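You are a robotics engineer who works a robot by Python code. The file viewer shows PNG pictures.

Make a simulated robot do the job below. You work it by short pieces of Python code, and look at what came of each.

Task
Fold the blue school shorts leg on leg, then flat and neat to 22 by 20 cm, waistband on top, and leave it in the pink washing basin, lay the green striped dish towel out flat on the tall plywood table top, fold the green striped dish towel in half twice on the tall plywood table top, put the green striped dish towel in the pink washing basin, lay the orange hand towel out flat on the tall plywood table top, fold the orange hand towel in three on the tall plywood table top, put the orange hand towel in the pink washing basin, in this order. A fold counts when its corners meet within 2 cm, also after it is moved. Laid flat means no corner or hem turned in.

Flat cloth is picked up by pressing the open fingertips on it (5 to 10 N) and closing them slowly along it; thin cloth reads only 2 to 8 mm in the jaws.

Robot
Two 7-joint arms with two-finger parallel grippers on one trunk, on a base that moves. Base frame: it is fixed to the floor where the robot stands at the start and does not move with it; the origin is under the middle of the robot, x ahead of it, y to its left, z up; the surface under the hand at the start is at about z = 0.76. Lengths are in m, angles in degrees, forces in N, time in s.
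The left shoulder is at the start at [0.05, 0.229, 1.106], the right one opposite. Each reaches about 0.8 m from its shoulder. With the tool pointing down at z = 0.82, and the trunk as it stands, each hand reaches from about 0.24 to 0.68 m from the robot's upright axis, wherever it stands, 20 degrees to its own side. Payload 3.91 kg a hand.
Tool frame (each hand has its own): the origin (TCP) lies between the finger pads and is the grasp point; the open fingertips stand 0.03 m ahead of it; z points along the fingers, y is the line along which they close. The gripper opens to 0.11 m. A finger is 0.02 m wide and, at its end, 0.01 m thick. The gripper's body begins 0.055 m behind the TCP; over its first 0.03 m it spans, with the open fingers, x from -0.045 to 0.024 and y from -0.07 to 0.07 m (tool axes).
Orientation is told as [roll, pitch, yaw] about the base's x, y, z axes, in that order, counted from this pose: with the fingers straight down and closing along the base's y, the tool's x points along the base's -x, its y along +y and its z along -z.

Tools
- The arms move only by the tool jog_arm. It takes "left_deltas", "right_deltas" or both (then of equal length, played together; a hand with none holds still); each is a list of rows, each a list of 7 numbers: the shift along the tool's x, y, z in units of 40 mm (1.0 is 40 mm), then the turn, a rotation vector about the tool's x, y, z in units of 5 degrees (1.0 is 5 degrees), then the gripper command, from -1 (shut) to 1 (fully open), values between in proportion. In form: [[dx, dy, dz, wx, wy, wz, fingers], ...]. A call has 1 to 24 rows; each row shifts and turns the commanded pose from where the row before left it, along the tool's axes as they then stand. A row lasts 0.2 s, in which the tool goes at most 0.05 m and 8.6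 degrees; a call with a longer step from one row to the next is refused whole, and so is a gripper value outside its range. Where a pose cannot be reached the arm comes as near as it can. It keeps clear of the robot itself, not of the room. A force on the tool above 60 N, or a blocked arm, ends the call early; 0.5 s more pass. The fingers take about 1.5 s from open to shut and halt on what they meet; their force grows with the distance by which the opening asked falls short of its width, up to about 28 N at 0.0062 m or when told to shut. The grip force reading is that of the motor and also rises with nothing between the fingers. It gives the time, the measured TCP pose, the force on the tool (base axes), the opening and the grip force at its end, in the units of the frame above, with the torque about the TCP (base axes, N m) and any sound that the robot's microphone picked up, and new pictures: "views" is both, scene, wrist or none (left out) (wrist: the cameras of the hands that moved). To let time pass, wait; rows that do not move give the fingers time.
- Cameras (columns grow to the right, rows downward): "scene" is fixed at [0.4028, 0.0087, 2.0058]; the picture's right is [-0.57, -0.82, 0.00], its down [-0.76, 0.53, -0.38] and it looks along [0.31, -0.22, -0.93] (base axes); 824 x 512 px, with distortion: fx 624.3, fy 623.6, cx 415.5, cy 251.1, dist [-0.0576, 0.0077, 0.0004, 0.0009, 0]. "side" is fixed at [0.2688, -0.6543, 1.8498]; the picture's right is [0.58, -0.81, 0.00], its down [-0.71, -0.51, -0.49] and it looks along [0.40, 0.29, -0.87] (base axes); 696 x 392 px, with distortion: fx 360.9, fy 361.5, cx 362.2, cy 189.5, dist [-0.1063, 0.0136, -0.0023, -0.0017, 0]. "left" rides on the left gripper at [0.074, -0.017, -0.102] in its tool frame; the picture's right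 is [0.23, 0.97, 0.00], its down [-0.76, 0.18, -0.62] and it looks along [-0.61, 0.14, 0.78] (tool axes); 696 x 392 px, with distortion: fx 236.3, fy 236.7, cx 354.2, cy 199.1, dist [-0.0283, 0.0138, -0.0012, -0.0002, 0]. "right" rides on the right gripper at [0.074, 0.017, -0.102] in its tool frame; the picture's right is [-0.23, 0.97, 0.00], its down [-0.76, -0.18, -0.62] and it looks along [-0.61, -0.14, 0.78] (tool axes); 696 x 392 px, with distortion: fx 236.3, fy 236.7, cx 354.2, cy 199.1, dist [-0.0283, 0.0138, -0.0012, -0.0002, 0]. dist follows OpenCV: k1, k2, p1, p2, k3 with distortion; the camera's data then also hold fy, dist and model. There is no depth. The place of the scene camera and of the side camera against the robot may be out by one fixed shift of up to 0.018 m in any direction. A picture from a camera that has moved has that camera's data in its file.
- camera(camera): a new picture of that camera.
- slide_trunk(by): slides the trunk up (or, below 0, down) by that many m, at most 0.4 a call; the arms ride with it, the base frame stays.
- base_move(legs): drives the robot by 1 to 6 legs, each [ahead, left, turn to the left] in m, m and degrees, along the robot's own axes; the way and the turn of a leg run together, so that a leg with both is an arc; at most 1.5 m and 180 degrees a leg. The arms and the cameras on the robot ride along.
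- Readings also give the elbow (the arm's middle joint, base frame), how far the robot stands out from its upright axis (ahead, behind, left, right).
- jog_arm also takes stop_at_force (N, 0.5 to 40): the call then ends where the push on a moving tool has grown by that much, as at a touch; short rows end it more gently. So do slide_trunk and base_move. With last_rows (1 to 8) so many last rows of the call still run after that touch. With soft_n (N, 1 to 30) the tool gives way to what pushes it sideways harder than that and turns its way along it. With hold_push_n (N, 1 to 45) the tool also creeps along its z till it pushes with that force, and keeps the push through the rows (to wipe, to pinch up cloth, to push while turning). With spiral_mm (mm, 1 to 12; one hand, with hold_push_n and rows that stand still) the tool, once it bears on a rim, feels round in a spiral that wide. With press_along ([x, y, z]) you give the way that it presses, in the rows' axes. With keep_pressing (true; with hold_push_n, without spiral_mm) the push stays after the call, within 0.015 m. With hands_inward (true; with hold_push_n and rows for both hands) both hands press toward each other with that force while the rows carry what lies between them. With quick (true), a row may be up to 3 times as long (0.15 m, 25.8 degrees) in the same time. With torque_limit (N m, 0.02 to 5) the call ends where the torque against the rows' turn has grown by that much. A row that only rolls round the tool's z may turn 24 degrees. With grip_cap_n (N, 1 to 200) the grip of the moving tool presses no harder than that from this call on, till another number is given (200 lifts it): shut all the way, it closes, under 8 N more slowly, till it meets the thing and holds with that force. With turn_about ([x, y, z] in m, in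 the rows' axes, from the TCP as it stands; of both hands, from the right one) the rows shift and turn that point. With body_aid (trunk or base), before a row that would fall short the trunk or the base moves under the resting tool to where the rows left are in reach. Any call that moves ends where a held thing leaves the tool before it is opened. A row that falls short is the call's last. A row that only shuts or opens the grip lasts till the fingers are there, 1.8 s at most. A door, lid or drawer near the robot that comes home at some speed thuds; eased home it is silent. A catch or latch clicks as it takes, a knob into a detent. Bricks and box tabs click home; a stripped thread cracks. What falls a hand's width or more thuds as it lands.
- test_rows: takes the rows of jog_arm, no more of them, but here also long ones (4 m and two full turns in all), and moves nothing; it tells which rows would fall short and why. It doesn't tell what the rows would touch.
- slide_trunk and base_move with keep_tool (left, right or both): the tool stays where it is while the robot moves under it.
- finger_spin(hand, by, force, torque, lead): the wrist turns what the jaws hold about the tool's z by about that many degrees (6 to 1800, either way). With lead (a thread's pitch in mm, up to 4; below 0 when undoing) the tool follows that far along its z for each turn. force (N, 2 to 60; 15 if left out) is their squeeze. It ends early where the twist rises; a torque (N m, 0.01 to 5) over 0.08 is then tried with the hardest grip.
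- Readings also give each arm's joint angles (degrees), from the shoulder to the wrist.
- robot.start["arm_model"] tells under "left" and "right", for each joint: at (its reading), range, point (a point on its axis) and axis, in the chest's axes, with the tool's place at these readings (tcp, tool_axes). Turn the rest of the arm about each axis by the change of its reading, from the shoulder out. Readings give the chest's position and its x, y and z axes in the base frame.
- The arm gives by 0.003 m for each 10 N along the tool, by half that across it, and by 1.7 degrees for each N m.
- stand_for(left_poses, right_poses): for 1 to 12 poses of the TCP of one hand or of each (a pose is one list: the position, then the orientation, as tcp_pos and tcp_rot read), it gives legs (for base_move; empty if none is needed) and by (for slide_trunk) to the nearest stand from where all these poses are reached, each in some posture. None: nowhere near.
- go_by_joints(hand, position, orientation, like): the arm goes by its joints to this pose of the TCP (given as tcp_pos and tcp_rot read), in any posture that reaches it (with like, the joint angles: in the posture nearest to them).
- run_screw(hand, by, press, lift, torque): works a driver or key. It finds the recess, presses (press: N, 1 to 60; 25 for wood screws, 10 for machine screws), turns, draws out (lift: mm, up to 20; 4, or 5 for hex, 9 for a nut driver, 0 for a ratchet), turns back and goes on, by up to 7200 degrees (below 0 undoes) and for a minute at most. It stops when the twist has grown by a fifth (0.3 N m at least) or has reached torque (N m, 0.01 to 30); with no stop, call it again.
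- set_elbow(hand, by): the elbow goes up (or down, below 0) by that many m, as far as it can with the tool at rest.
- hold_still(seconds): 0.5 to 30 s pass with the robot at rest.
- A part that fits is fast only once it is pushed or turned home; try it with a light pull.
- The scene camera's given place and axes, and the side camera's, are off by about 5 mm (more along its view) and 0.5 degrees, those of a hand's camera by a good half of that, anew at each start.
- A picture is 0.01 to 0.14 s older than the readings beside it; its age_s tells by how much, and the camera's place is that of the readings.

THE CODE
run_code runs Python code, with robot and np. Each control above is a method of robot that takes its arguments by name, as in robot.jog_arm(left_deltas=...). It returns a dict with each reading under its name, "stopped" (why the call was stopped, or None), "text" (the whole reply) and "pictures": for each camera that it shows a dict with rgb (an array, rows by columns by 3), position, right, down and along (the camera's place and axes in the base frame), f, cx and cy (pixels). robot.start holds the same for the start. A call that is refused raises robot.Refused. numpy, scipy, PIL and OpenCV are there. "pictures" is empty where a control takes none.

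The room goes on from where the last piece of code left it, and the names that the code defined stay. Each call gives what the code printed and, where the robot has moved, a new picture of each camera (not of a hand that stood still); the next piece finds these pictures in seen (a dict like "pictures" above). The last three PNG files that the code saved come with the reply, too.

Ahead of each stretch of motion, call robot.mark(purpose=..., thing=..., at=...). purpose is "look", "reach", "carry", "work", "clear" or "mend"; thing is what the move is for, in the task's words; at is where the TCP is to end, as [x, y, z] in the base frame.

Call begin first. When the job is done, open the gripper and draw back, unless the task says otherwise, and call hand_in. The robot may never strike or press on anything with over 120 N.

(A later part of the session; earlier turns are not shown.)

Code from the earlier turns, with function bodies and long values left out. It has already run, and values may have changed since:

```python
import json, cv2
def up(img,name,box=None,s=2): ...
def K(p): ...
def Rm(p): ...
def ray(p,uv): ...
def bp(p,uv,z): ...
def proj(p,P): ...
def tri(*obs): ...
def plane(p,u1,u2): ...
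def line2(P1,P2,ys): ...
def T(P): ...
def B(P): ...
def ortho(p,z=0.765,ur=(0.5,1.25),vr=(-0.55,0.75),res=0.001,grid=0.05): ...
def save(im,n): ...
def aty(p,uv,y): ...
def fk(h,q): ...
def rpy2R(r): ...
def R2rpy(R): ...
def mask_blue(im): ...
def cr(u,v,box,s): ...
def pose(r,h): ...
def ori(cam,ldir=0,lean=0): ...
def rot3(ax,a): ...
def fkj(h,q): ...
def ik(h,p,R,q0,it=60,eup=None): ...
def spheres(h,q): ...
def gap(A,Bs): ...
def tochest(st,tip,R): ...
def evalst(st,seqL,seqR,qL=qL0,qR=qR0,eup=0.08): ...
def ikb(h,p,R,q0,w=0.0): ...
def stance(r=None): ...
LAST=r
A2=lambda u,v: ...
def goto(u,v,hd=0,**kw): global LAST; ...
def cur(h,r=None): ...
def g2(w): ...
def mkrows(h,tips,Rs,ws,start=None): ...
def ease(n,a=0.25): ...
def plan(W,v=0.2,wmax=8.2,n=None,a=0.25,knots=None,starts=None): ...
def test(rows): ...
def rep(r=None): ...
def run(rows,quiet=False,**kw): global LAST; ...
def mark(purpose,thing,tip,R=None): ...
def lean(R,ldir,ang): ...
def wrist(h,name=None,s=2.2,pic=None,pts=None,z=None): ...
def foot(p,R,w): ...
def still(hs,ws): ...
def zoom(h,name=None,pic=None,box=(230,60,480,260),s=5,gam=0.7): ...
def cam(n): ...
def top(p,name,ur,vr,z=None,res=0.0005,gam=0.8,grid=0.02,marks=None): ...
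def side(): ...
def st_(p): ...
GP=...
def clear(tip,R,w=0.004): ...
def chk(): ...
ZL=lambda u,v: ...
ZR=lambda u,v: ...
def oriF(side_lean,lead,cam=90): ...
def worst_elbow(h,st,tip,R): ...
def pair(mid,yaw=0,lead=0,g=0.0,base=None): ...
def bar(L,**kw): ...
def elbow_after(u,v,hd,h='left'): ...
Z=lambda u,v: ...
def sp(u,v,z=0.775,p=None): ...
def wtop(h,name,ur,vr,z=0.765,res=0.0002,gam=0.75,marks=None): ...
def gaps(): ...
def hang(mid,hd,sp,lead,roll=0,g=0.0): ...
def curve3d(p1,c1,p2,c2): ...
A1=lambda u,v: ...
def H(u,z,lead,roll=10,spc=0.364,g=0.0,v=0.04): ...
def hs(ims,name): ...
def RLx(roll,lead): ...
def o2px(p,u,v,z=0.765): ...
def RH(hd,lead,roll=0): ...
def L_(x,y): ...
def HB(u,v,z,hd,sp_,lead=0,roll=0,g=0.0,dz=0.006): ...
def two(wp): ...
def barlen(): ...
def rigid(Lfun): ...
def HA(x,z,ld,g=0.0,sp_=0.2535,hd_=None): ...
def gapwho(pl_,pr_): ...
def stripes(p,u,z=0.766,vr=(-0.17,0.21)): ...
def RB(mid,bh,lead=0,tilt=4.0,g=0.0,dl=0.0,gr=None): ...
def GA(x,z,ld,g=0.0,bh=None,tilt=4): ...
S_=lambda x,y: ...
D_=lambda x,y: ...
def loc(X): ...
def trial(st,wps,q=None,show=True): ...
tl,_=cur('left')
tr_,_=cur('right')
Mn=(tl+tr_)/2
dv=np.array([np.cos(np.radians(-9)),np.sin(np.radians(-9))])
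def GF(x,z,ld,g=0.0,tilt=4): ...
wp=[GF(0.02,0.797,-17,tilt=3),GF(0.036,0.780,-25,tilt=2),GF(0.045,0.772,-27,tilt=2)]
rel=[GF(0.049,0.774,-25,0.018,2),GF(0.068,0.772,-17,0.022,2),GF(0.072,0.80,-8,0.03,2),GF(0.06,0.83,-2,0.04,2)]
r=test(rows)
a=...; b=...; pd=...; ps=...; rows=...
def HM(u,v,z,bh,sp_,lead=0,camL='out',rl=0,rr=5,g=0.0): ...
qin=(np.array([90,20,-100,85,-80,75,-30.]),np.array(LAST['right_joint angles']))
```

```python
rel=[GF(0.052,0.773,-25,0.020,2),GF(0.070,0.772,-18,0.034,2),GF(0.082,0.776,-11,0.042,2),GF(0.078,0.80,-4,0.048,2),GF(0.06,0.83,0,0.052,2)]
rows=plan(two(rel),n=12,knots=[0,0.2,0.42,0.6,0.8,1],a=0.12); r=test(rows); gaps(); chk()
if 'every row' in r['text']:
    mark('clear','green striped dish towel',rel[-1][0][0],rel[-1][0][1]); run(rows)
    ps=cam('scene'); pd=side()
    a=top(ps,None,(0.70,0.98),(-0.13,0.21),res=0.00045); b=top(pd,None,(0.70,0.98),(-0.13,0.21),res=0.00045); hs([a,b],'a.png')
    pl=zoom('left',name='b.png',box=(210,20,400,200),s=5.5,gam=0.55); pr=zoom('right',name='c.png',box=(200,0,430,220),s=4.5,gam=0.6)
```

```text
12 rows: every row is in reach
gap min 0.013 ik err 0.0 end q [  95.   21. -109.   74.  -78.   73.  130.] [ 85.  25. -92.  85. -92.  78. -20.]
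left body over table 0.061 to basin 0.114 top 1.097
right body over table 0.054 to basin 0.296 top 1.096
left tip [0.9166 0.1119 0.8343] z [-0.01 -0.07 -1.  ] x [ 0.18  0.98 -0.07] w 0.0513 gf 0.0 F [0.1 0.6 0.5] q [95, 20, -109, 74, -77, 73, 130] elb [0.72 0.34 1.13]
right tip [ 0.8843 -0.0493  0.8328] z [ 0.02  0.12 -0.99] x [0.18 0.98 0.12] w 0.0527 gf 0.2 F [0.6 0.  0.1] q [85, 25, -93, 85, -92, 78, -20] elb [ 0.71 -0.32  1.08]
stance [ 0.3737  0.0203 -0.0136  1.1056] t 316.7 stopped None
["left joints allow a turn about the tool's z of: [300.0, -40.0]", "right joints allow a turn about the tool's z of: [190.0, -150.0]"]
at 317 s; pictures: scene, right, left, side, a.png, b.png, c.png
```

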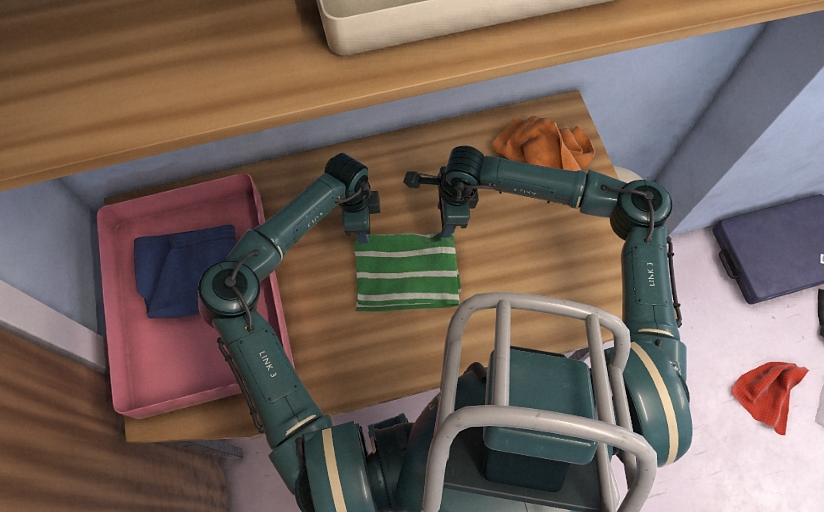

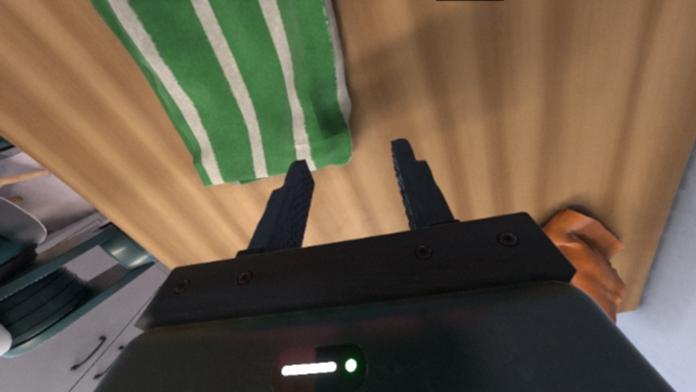

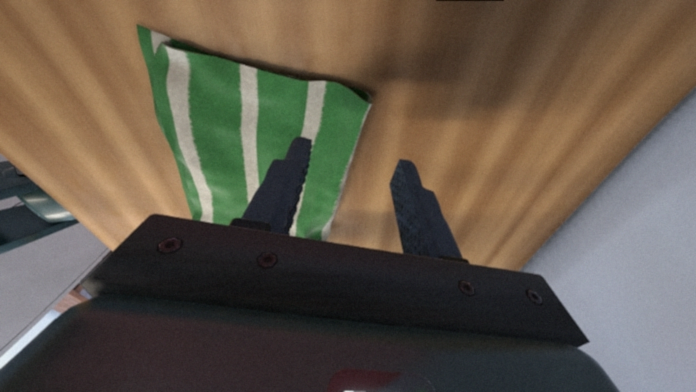

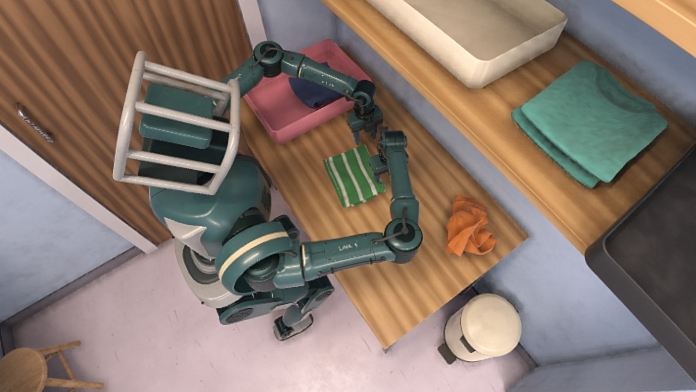

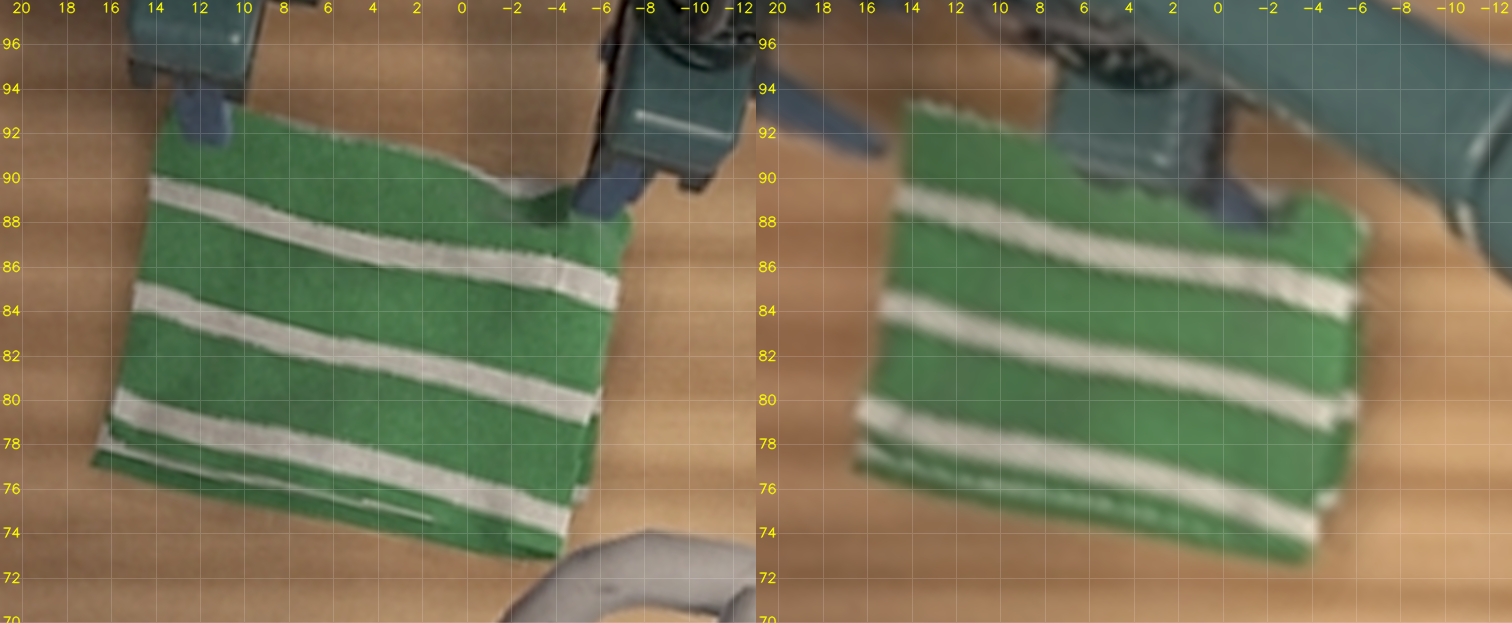

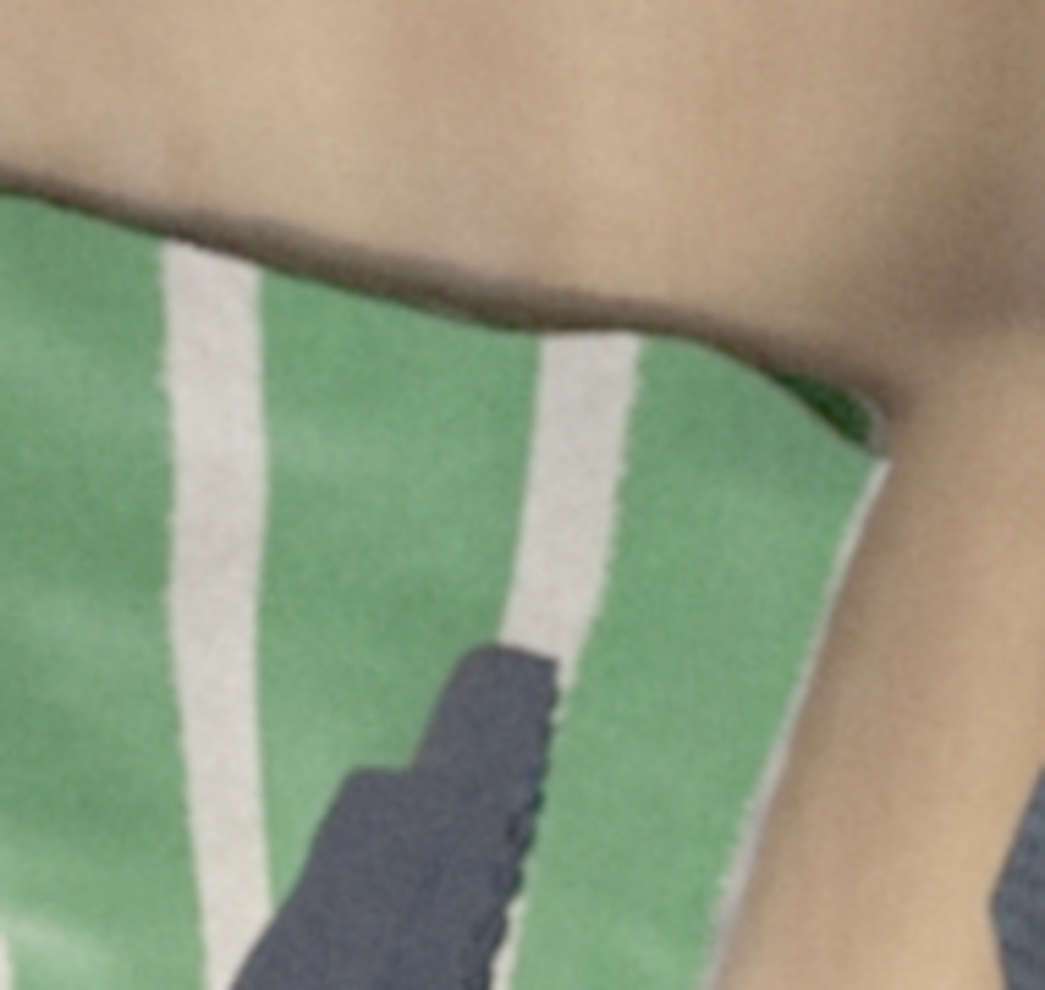

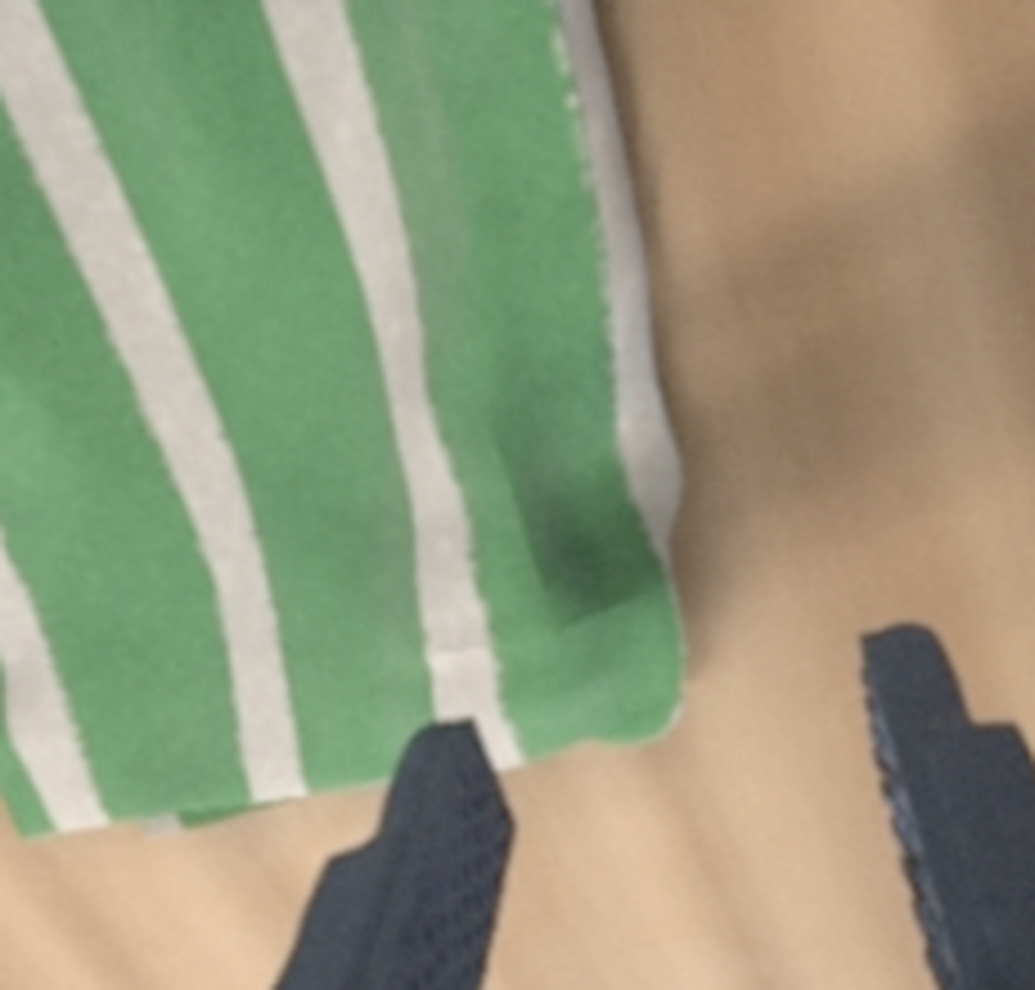

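```python
SG3=ps; print(np.round(GP,3).tolist())
Rlk=ori(68,68,48)
W={'left':[([0.875,0.125,0.82],ori(74,68,22),0.06),([0.815,0.125,0.790],Rlk,0.07)]}
rows=plan(W,v=0.17); r=test(rows); gaps(); chk()
t=np.array(W['left'][-1][0]); print('camera',(t+Rlk@np.array([0.074,-0.017,-0.132])).round(3),'wrist',(t-Rlk[:,2]*0.22).round(3))
```

```text
[[-0.045, -0.07, -0.085], [-0.045, -0.07, -0.1], [-0.045, -0.07, -0.115], [-0.045, -0.07, -0.135], [-0.045, -0.035, -0.085], [-0.045, -0.035, -0.1], [-0.045, -0.035, -0.115], [-0.045, -0.035, -0.135], [-0.045, 0.0, -0.085], [-0.045, 0.0, -0.1], [-0.045, 0.0, -0.115], [-0.045, 0.0, -0.135], [-0.045, 0.035, -0.085], [-0.045, 0.035, -0.1], [-0.045, 0.035, -0.115], [-0.045, 0.035, -0.135], [-0.045, 0.07, -0.085], [-0.045, 0.07, -0.1], [-0.045, 0.07, -0.115], [-0.045, 0.07, -0.135], [0.024, -0.07, -0.085], [0.024, -0.07, -0.1], [0.024, -0.07, -0.115], [0.024, -0.07, -0.135], [0.024, -0.035, -0.085], [0.024, -0.035, -0.1], [0.024, -0.035, -0.115], [0.024, -0.035, -0.135], [0.024, 0.0, -0.085], [0.024, 0.0, -0.1], [0.024, 0.0, -0.115], [0.024, 0.0, -0.135], [0.024, 0.035, -0.085], [0.024, 0.035, -0.1], [0.024, 0.035, -0.115], [0.024, 0.035, -0.135], [0.024, 0.07, -0.085], [0.024, 0.07, -0.1], [0.024, 0.07, -0.115], [0.024, 0.07, -0.135], [0.06, -0.034, -0.118], [0.06, -0.034, -0.155], [0.06, 0.034, -0.118], [0.06, 0.034, -0.155], [0.092, -0.034, -0.118], [0.092, -0.034, -0.155], [0.092, 0.034, -0.118], [0.092, 0.034, -0.155], [-0.062, -0.025, -0.125], [-0.062, -0.025, -0.165], [-0.062, 0.025, -0.125], [-0.062, 0.025, -0.165], [0.045, 0.0, -0.16], [0.045, 0.0, -0.19], [0.045, 0.0, -0.22], [0.045, 0.0, -0.26], [0.032, 0.032, -0.16], [0.032, 0.032, -0.19], [0.032, 0.032, -0.22], [0.032, 0.032, -0.26], [0.0, 0.045, -0.16], [0.0, 0.045, -0.19], [0.0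, 0.045, -0.22], [0.0, 0.045, -0.26], [-0.032, 0.032, -0.16], [-0.032, 0.032, -0.19], [-0.032, 0.032, -0.22], [-0.032, 0.032, -0.26], [-0.045, 0.0, -0.16], [-0.045, 0.0, -0.19], [-0.045, 0.0, -0.22], [-0.045, 0.0, -0.26], [-0.032, -0.032, -0.16], [-0.032, -0.032, -0.19], [-0.032, -0.032, -0.22], [-0.032, -0.032, -0.26], [-0.0, -0.045, -0.16], [-0.0, -0.045, -0.19], [-0.0, -0.045, -0.22], [-0.0, -0.045, -0.26], [0.032, -0.032, -0.16], [0.032, -0.032, -0.19], [0.032, -0.032, -0.22], [0.032, -0.032, -0.26]]
7 rows: every row is in reach
gap min 0.022 ik err 0.0 end q [ 71.  44. -93.  83. -51.  65.  89.] [ 85.  25. -93.  85. -92.  78. -20.]
left body over table 0.041 to basin 0.011 top 1.096
camera [0.855 0.268 0.823] wrist [0.876 0.277 0.937]
at 317 s; pictures: scene, side
```

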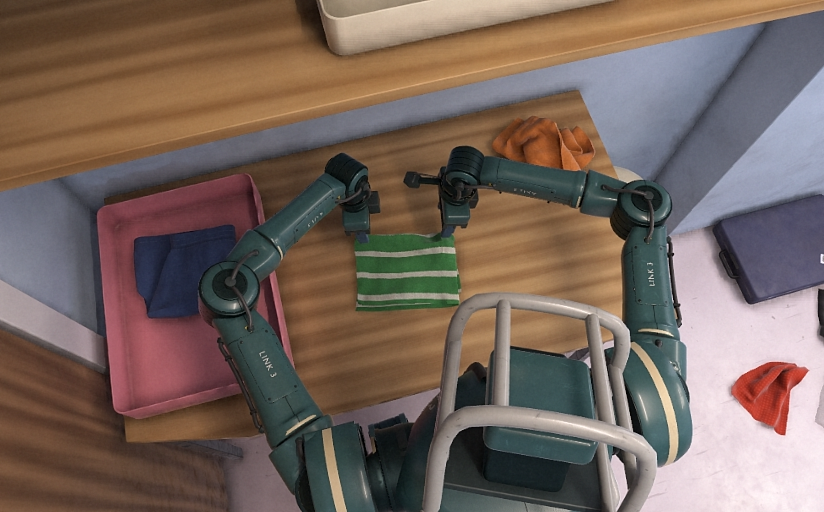

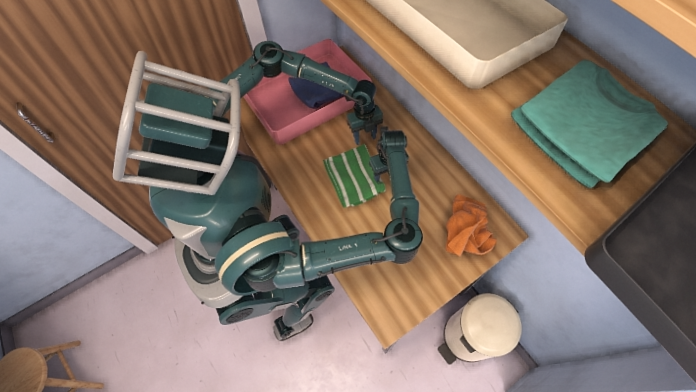

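```python
Rlk=ori(68,68,49)
W={'left':[([0.87,0.112,0.822],ori(74,68,22),0.06),([0.805,0.114,0.792],Rlk,0.07)]}
rows=plan(W,v=0.17); r=test(rows); gaps(); chk()
if 'every row' in r['text']:
    mark('look','green striped dish towel',W['left'][-1][0],Rlk); run(rows)
    pl=zoom('left',name='a.png',box=(170,70,560,190),s=3.9,gam=0.5)
```

```text
7 rows: every row is in reach
gap min 0.019 ik err 0.0 end q [ 71.  44. -93.  86. -51.  63.  91.] [ 85.  25. -93.  85. -92.  78. -20.]
left body over table 0.04 to basin 0.022 top 1.096
left tip [0.8056 0.115  0.792 ] z [-0.28 -0.7  -0.66] x [ 0.25  0.61 -0.75] w 0.0683 gf 0.1 F [-0.6 -0.7  1. ] q [71, 44, -93, 86, -51, 63, 91] elb [0.65 0.45 1.03]
right tip [ 0.8843 -0.0493  0.8326] z [ 0.02  0.12 -0.99] x [0.18 0.98 0.12] w 0.0527 gf 0.0 F [ 0.4  0.3 -0.1] q [85, 25, -93, 85, -92, 78, -20] elb [ 0.71 -0.32  1.08]
stance [ 0.3737  0.0203 -0.0136  1.1056] t 318.5 stopped None
["left joints allow a turn about the tool's z of: [270.0, -110.0]"]
at 318 s; pictures: scene, left, side, a.png
```

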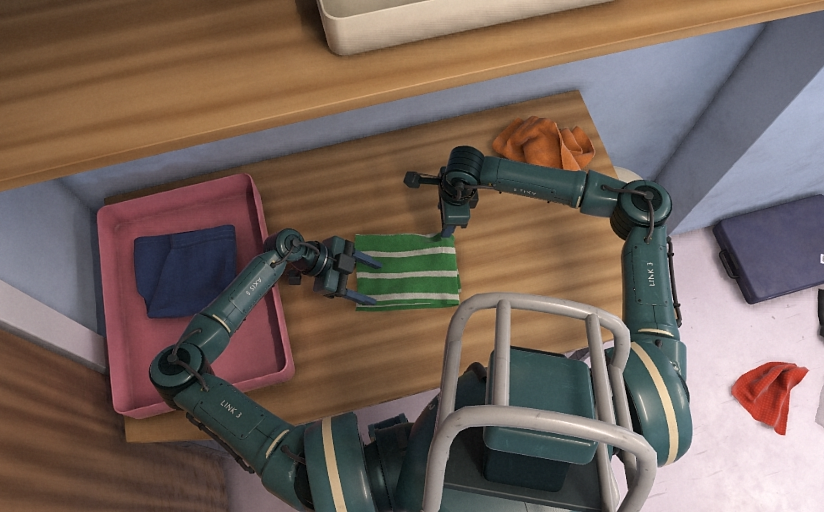

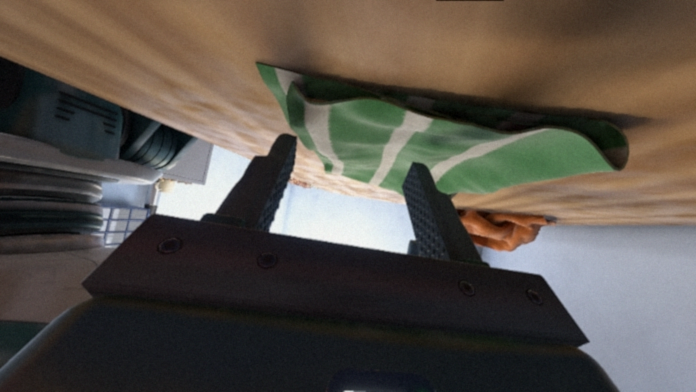

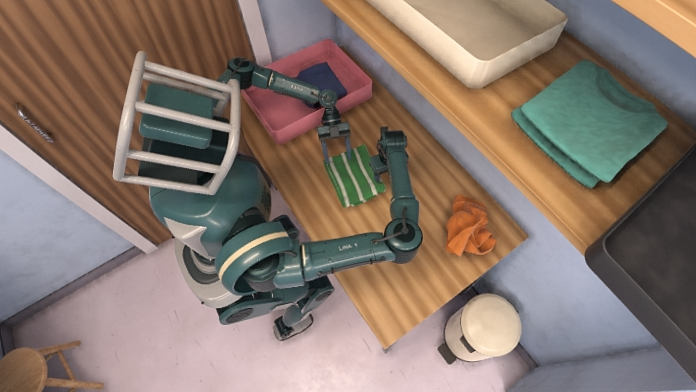

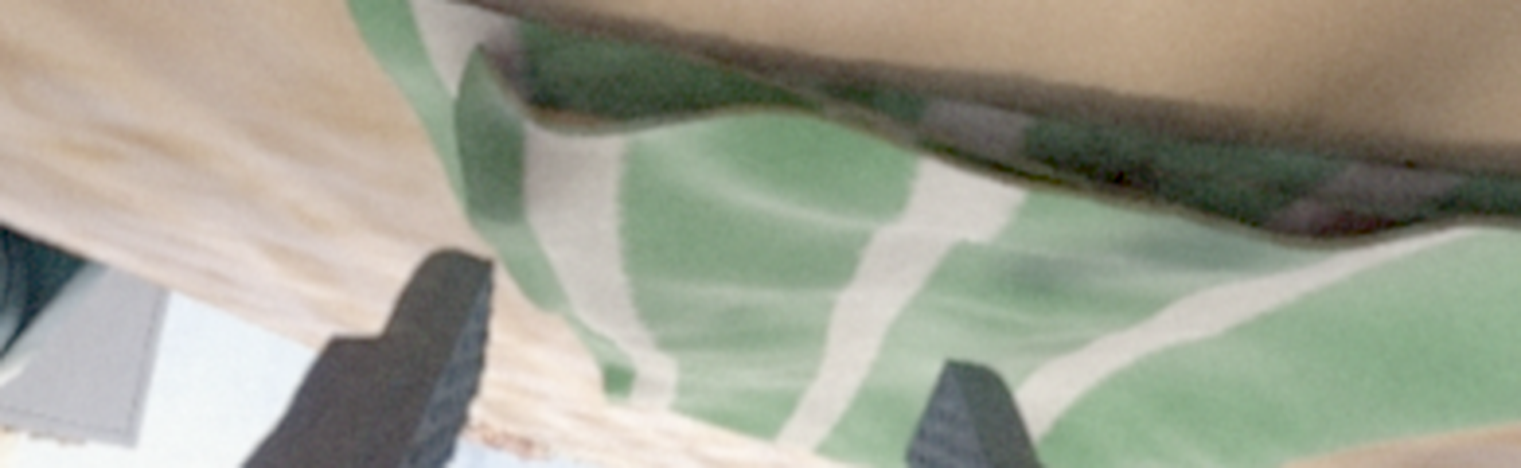

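```python
def avg(h,n=8):
    P=[cam(h) for _ in range(n)]; p=dict(P[0]); p['rgb']=np.mean([q['rgb'].astype(np.float32) for q in P],0); print('frame diff',np.abs(P[0]['rgb'].astype(int)-P[-1]['rgb']).mean().round(2)); return p
def plane(p,O_,ex,ey,xr,yr,res,gam=0.5,gain=1.0,grid=0.01):
    xs=np.arange(xr[0],xr[1],res); ys=np.arange(yr[1],yr[0],-res); X,Y=np.meshgrid(xs,ys)
    P=np.array(O_)+X[...,None]*np.array(ex)+Y[...,None]*np.array(ey)
    uv=np.asarray(proj(p,B(P.reshape(-1,3)))).reshape(*X.shape,2).astype(np.float32)
    im=cv2.remap(p['rgb'].astype(np.float32),uv[...,0],uv[...,1],cv2.INTER_CUBIC); im=np.clip(255*np.clip(gain*im/255.,0,1)**gam,0,255).astype(np.uint8)
    for x in np.arange(np.ceil(xr[0]/grid)*grid,xr[1],grid):
        k=int((x-xr[0])/res); cv2.line(im,(k,0),(k,8),(255,255,0),1); cv2.putText(im,'%.0f'%(x*100),(k-8,22),0,0.45,(255,255,0),1,cv2.LINE_AA)
    for y in np.arange(np.ceil(yr[0]/grid)*grid,yr[1],grid):
        k=int((yr[1]-y)/res); cv2.line(im,(0,k),(8,k),(255,255,0),1); cv2.putText(im,'%.0f'%(y*100),(10,k+4),0,0.45,(255,255,0),1,cv2.LINE_AA)
    return im
pa=avg('left')
ex=np.array([1,-0.165,0]); O_=np.array([0,0.155+0.165*0.80,0])
a=plane(pa,O_,ex,[0,0,1],(0.755,0.86),(0.745,0.795),0.00007,0.45,1.3); b=plane(pa,O_,ex,[0,0,1],(0.845,0.95),(0.745,0.795),0.00007,0.45,1.6)
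save(a,'a.png'); save(b,'b.png')
```

```text
frame diff 2.05
at 318 s; pictures: a.png, b.png
```

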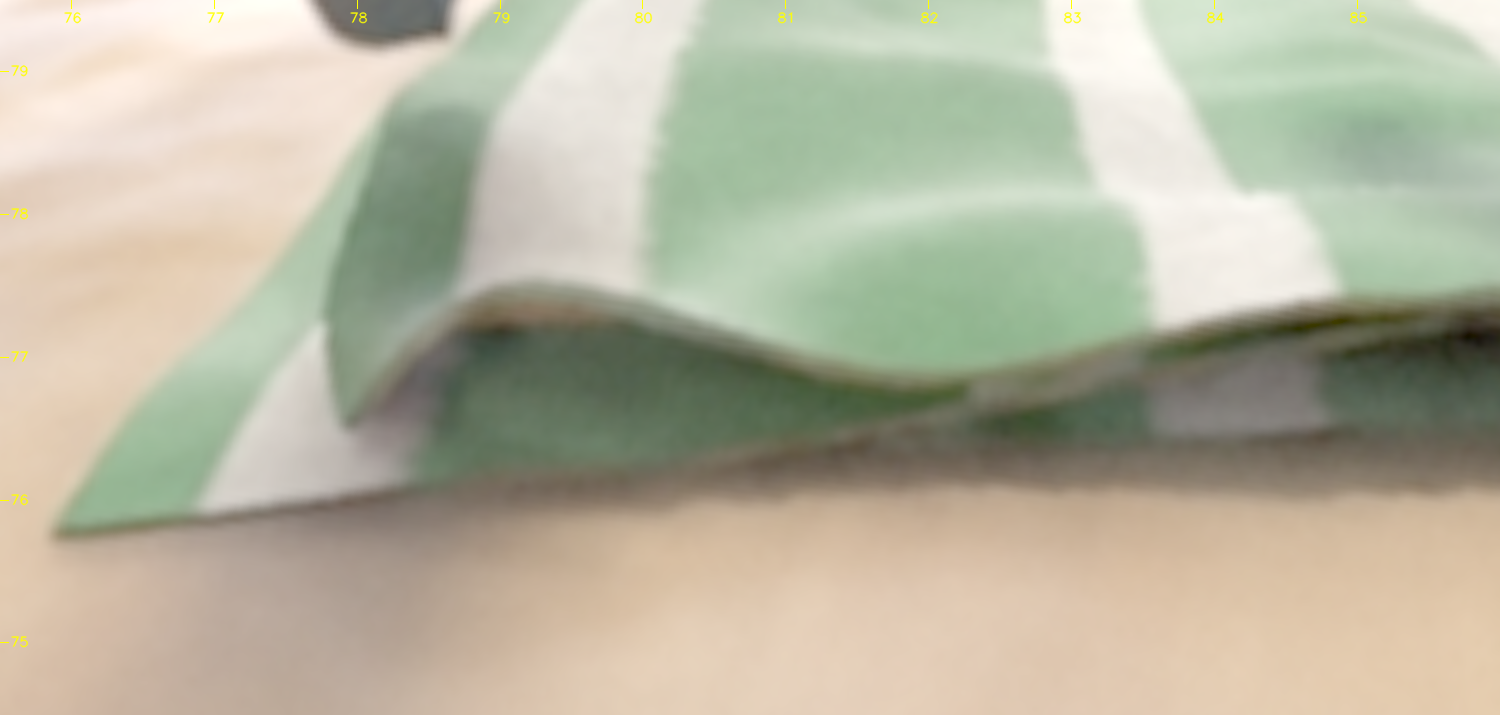

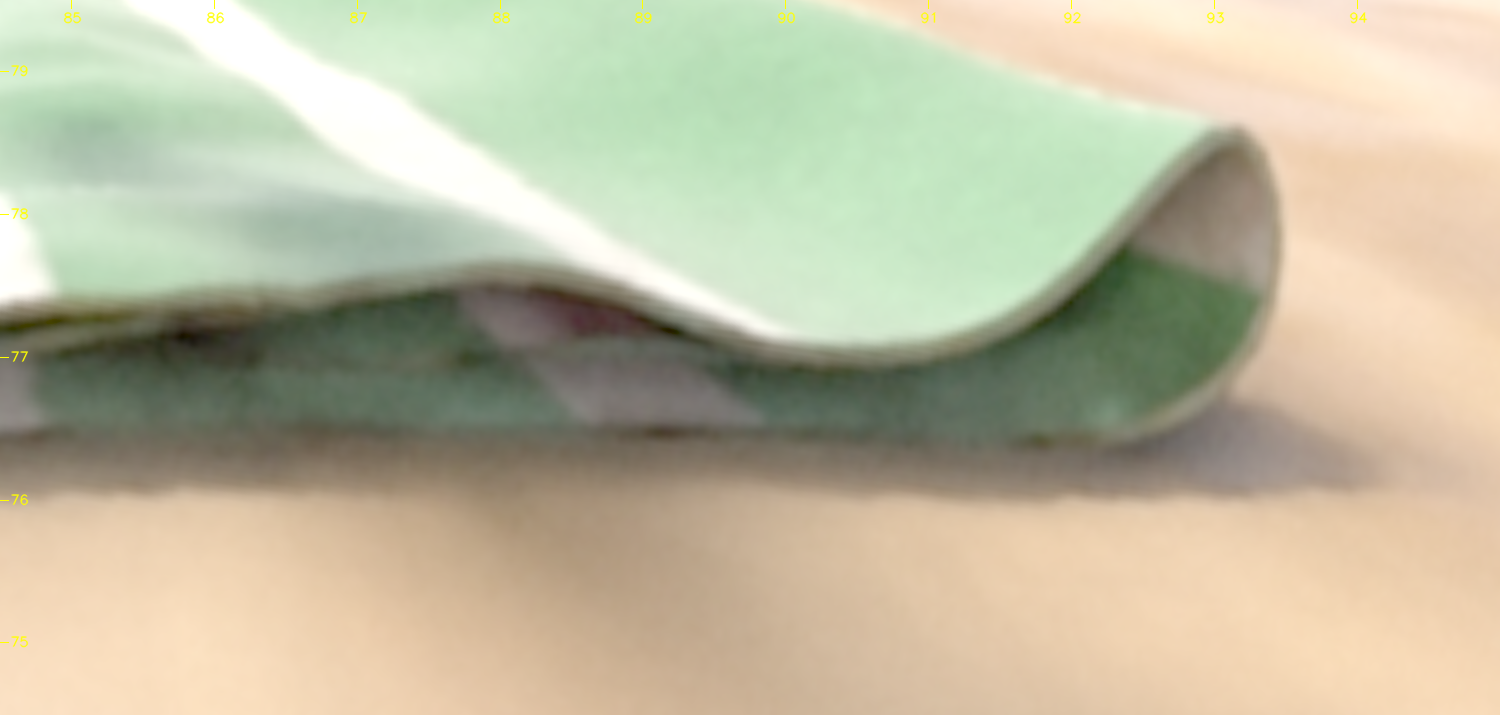

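```python
HP=-11.5; RP=ori(HP,HP,5)
W={'left':[([0.775,0.10,0.805],ori(40,60,25),0.09),([0.7405,0.068,0.787],RP,0.11)]}
rows=plan(W,v=0.17); r=test(rows); gaps(); chk()
W2={'left':[([0.765,0.063,0.765],RP,0.11)]}; plan(W2,v=0.17); gaps()
```

```text
14 rows: every row is in reach
gap min 0.043 ik err 0.0 end q [  89.   22. -107.  107.  -91.   75.   73.] [ 85.  25. -93.  85. -92.  78. -20.]
left body over table 0.045 to basin 0.023 top 1.064
gap min 0.042 ik err 0.0 end q [  86.   20. -108.   99.  -92.   74.   68.] [ 85.  25. -93.  85. -92.  78. -20.]
at 318 s; pictures: scene, side
```

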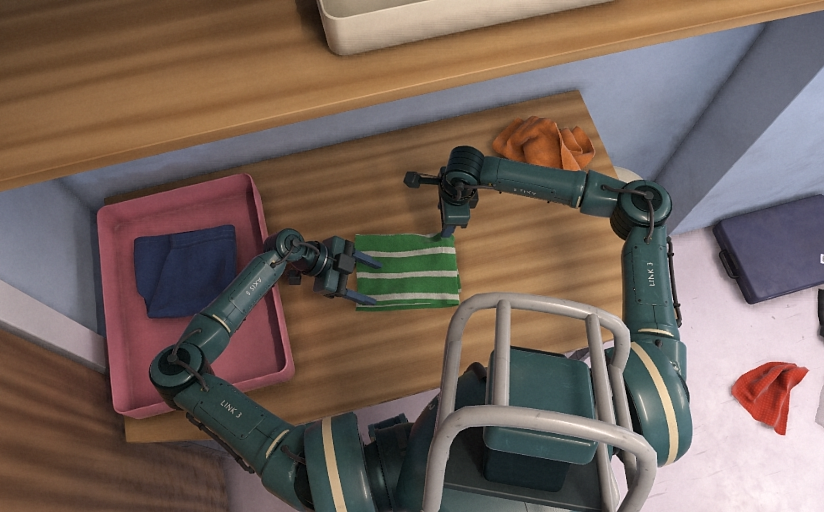

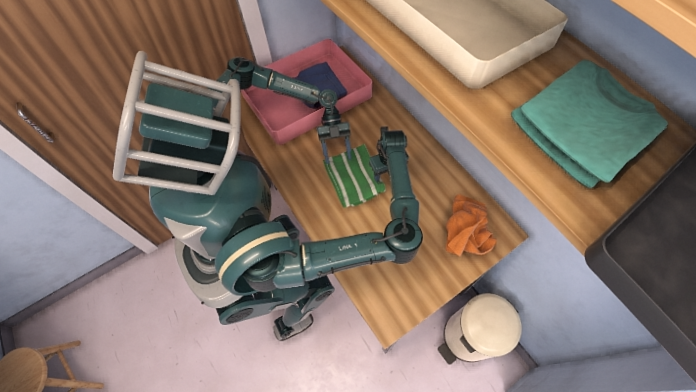

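```python
W={'left':[([0.775,0.10,0.812],ori(38,55,25),0.088),([0.7405,0.068,0.787],RP,0.11)]}
rows=plan(W,v=0.17); r=test(rows)
if 'every row' in r['text']:
    mark('mend','green striped dish towel',W['left'][-1][0],RP); run(rows)
    pl=cam('left'); tl,Rl=cur('left')
    top(pl,'a.png',(0.70,0.82),(-0.08,0.19),z=0.767,res=0.00019,grid=0.01,marks=foot(np.r_[tl[:2],0.764],Rl,0.11))
```

```text
13 rows: every row is in reach
left tip [0.7397 0.0679 0.7865] z [-0.09  0.02 -1.  ] x [ 0.98 -0.2  -0.09] w 0.1102 gf 0.0 F [-0.1  0.5  0.5] q [89, 22, -107, 107, -91, 75, 73] elb [0.72 0.35 1.09]
right tip [ 0.8843 -0.0491  0.8326] z [ 0.02  0.12 -0.99] x [0.18 0.98 0.12] w 0.0527 gf 0.1 F [0.5 0.2 0. ] q [85, 25, -93, 85, -92, 78, -20] elb [ 0.71 -0.32  1.08]
stance [ 0.3738  0.0201 -0.0136  1.1049] t 321.4 stopped None
["left joints allow a turn about the tool's z of: [240.0, -100.0]"]
at 321 s; pictures: scene, left, side, a.png
```

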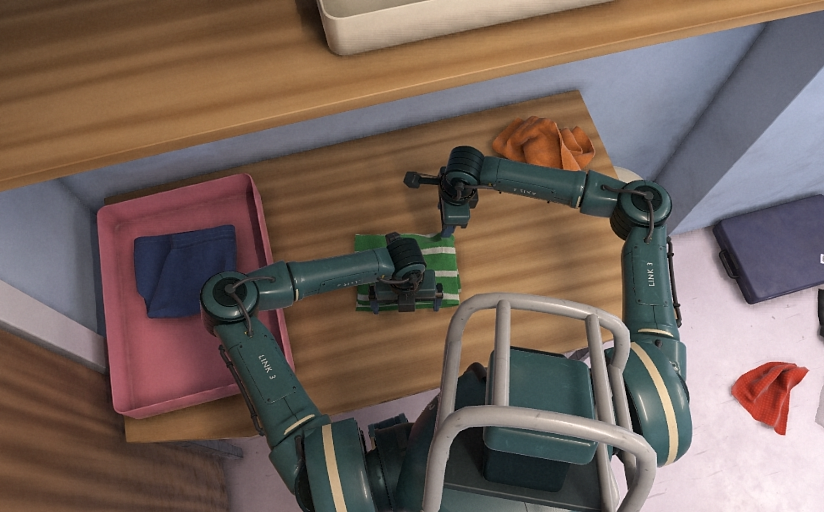

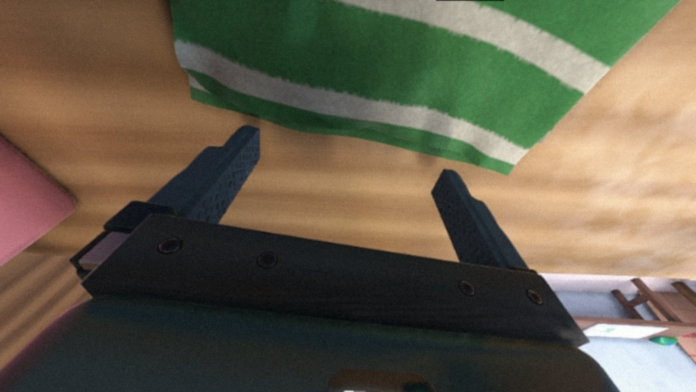

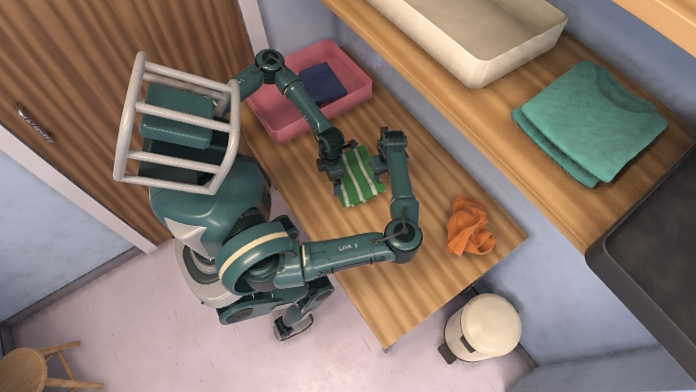

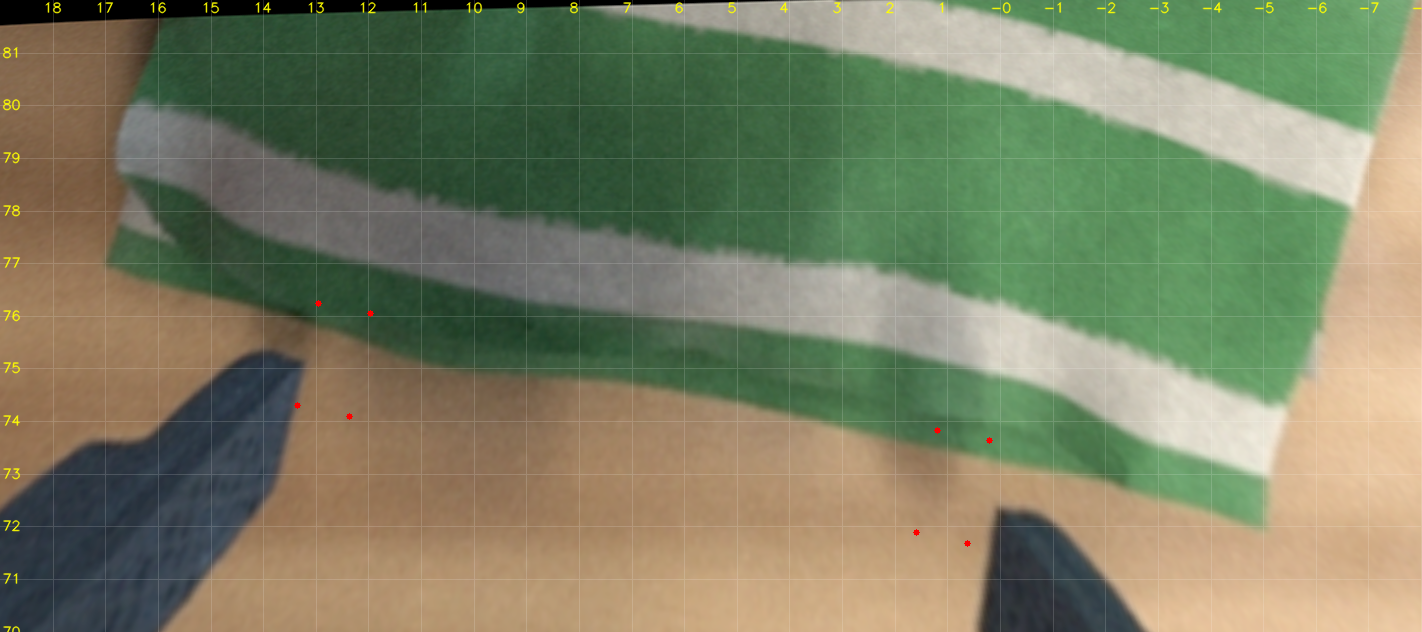

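```python
rows=plan({'left':[([0.7427,0.0675,0.7665],RP,0.11)]},n=3,a=0.15)
mark('mend','green striped dish towel',[0.765,0.062,0.764],RP); run(rows,quiet=True)
run(still(['left'],[0.11]*3),hold_push_n=5)
p0=cam('left')
run({'left':[[0.0022/0.04,0.0003/0.04,0,0,0,0,1]]*5},hold_push_n=5)
pl=cam('left'); ps=cam('scene'); pd=side()
save(np.vstack([top(p,None,(0.71,0.81),(-0.09,0.19),z=0.767,res=0.0002,grid=0.01) for p in (p0,pl)]),'a.png')
hs([top(p,None,(0.70,0.96),(-0.11,0.19),res=0.0004,grid=0.01) for p in (SG3,ps)],'b.png')
```

```text
left tip [0.7431 0.0673 0.7647] z [-0.08  0.01 -1.  ] x [ 0.98 -0.2  -0.08] w 0.1098 gf 0.0 F [-0.5  2.   5.9] q [87, 22, -109, 105, -94, 73, 72] elb [0.72 0.35 1.08]
right tip [ 0.8841 -0.0491  0.8327] z [ 0.02  0.12 -0.99] x [0.18 0.98 0.12] w 0.0527 gf 0.1 F [ 0.5 -0.   0. ] q [85, 25, -93, 85, -92, 78, -20] elb [ 0.71 -0.32  1.08]
stance [ 0.3735  0.0202 -0.0136  1.105 ] t 323.3 stopped None
["left joints allow a turn about the tool's z of: [240.0, -100.0]"]
left tip [0.753  0.0635 0.7649] z [-0.08  0.01 -1.  ] x [ 0.98 -0.2  -0.08] w 0.1102 gf 0.0 F [-1.8  1.4  7.9] q [86, 21, -108, 102, -93, 73, 70] elb [0.72 0.34 1.08]
right tip [ 0.884  -0.0491  0.8329] z [ 0.02  0.12 -0.99] x [0.18 0.98 0.12] w 0.0527 gf 0.0 F [0.4 0.4 0.1] q [85, 25, -93, 85, -92, 78, -20] elb [ 0.71 -0.32  1.08]
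stance [ 0.3733  0.0202 -0.0136  1.105 ] t 324.7 stopped None
["left joints allow a turn about the tool's z of: [240.0, -100.0]"]
at 325 s; pictures: scene, left, side, a.png, b.png
```

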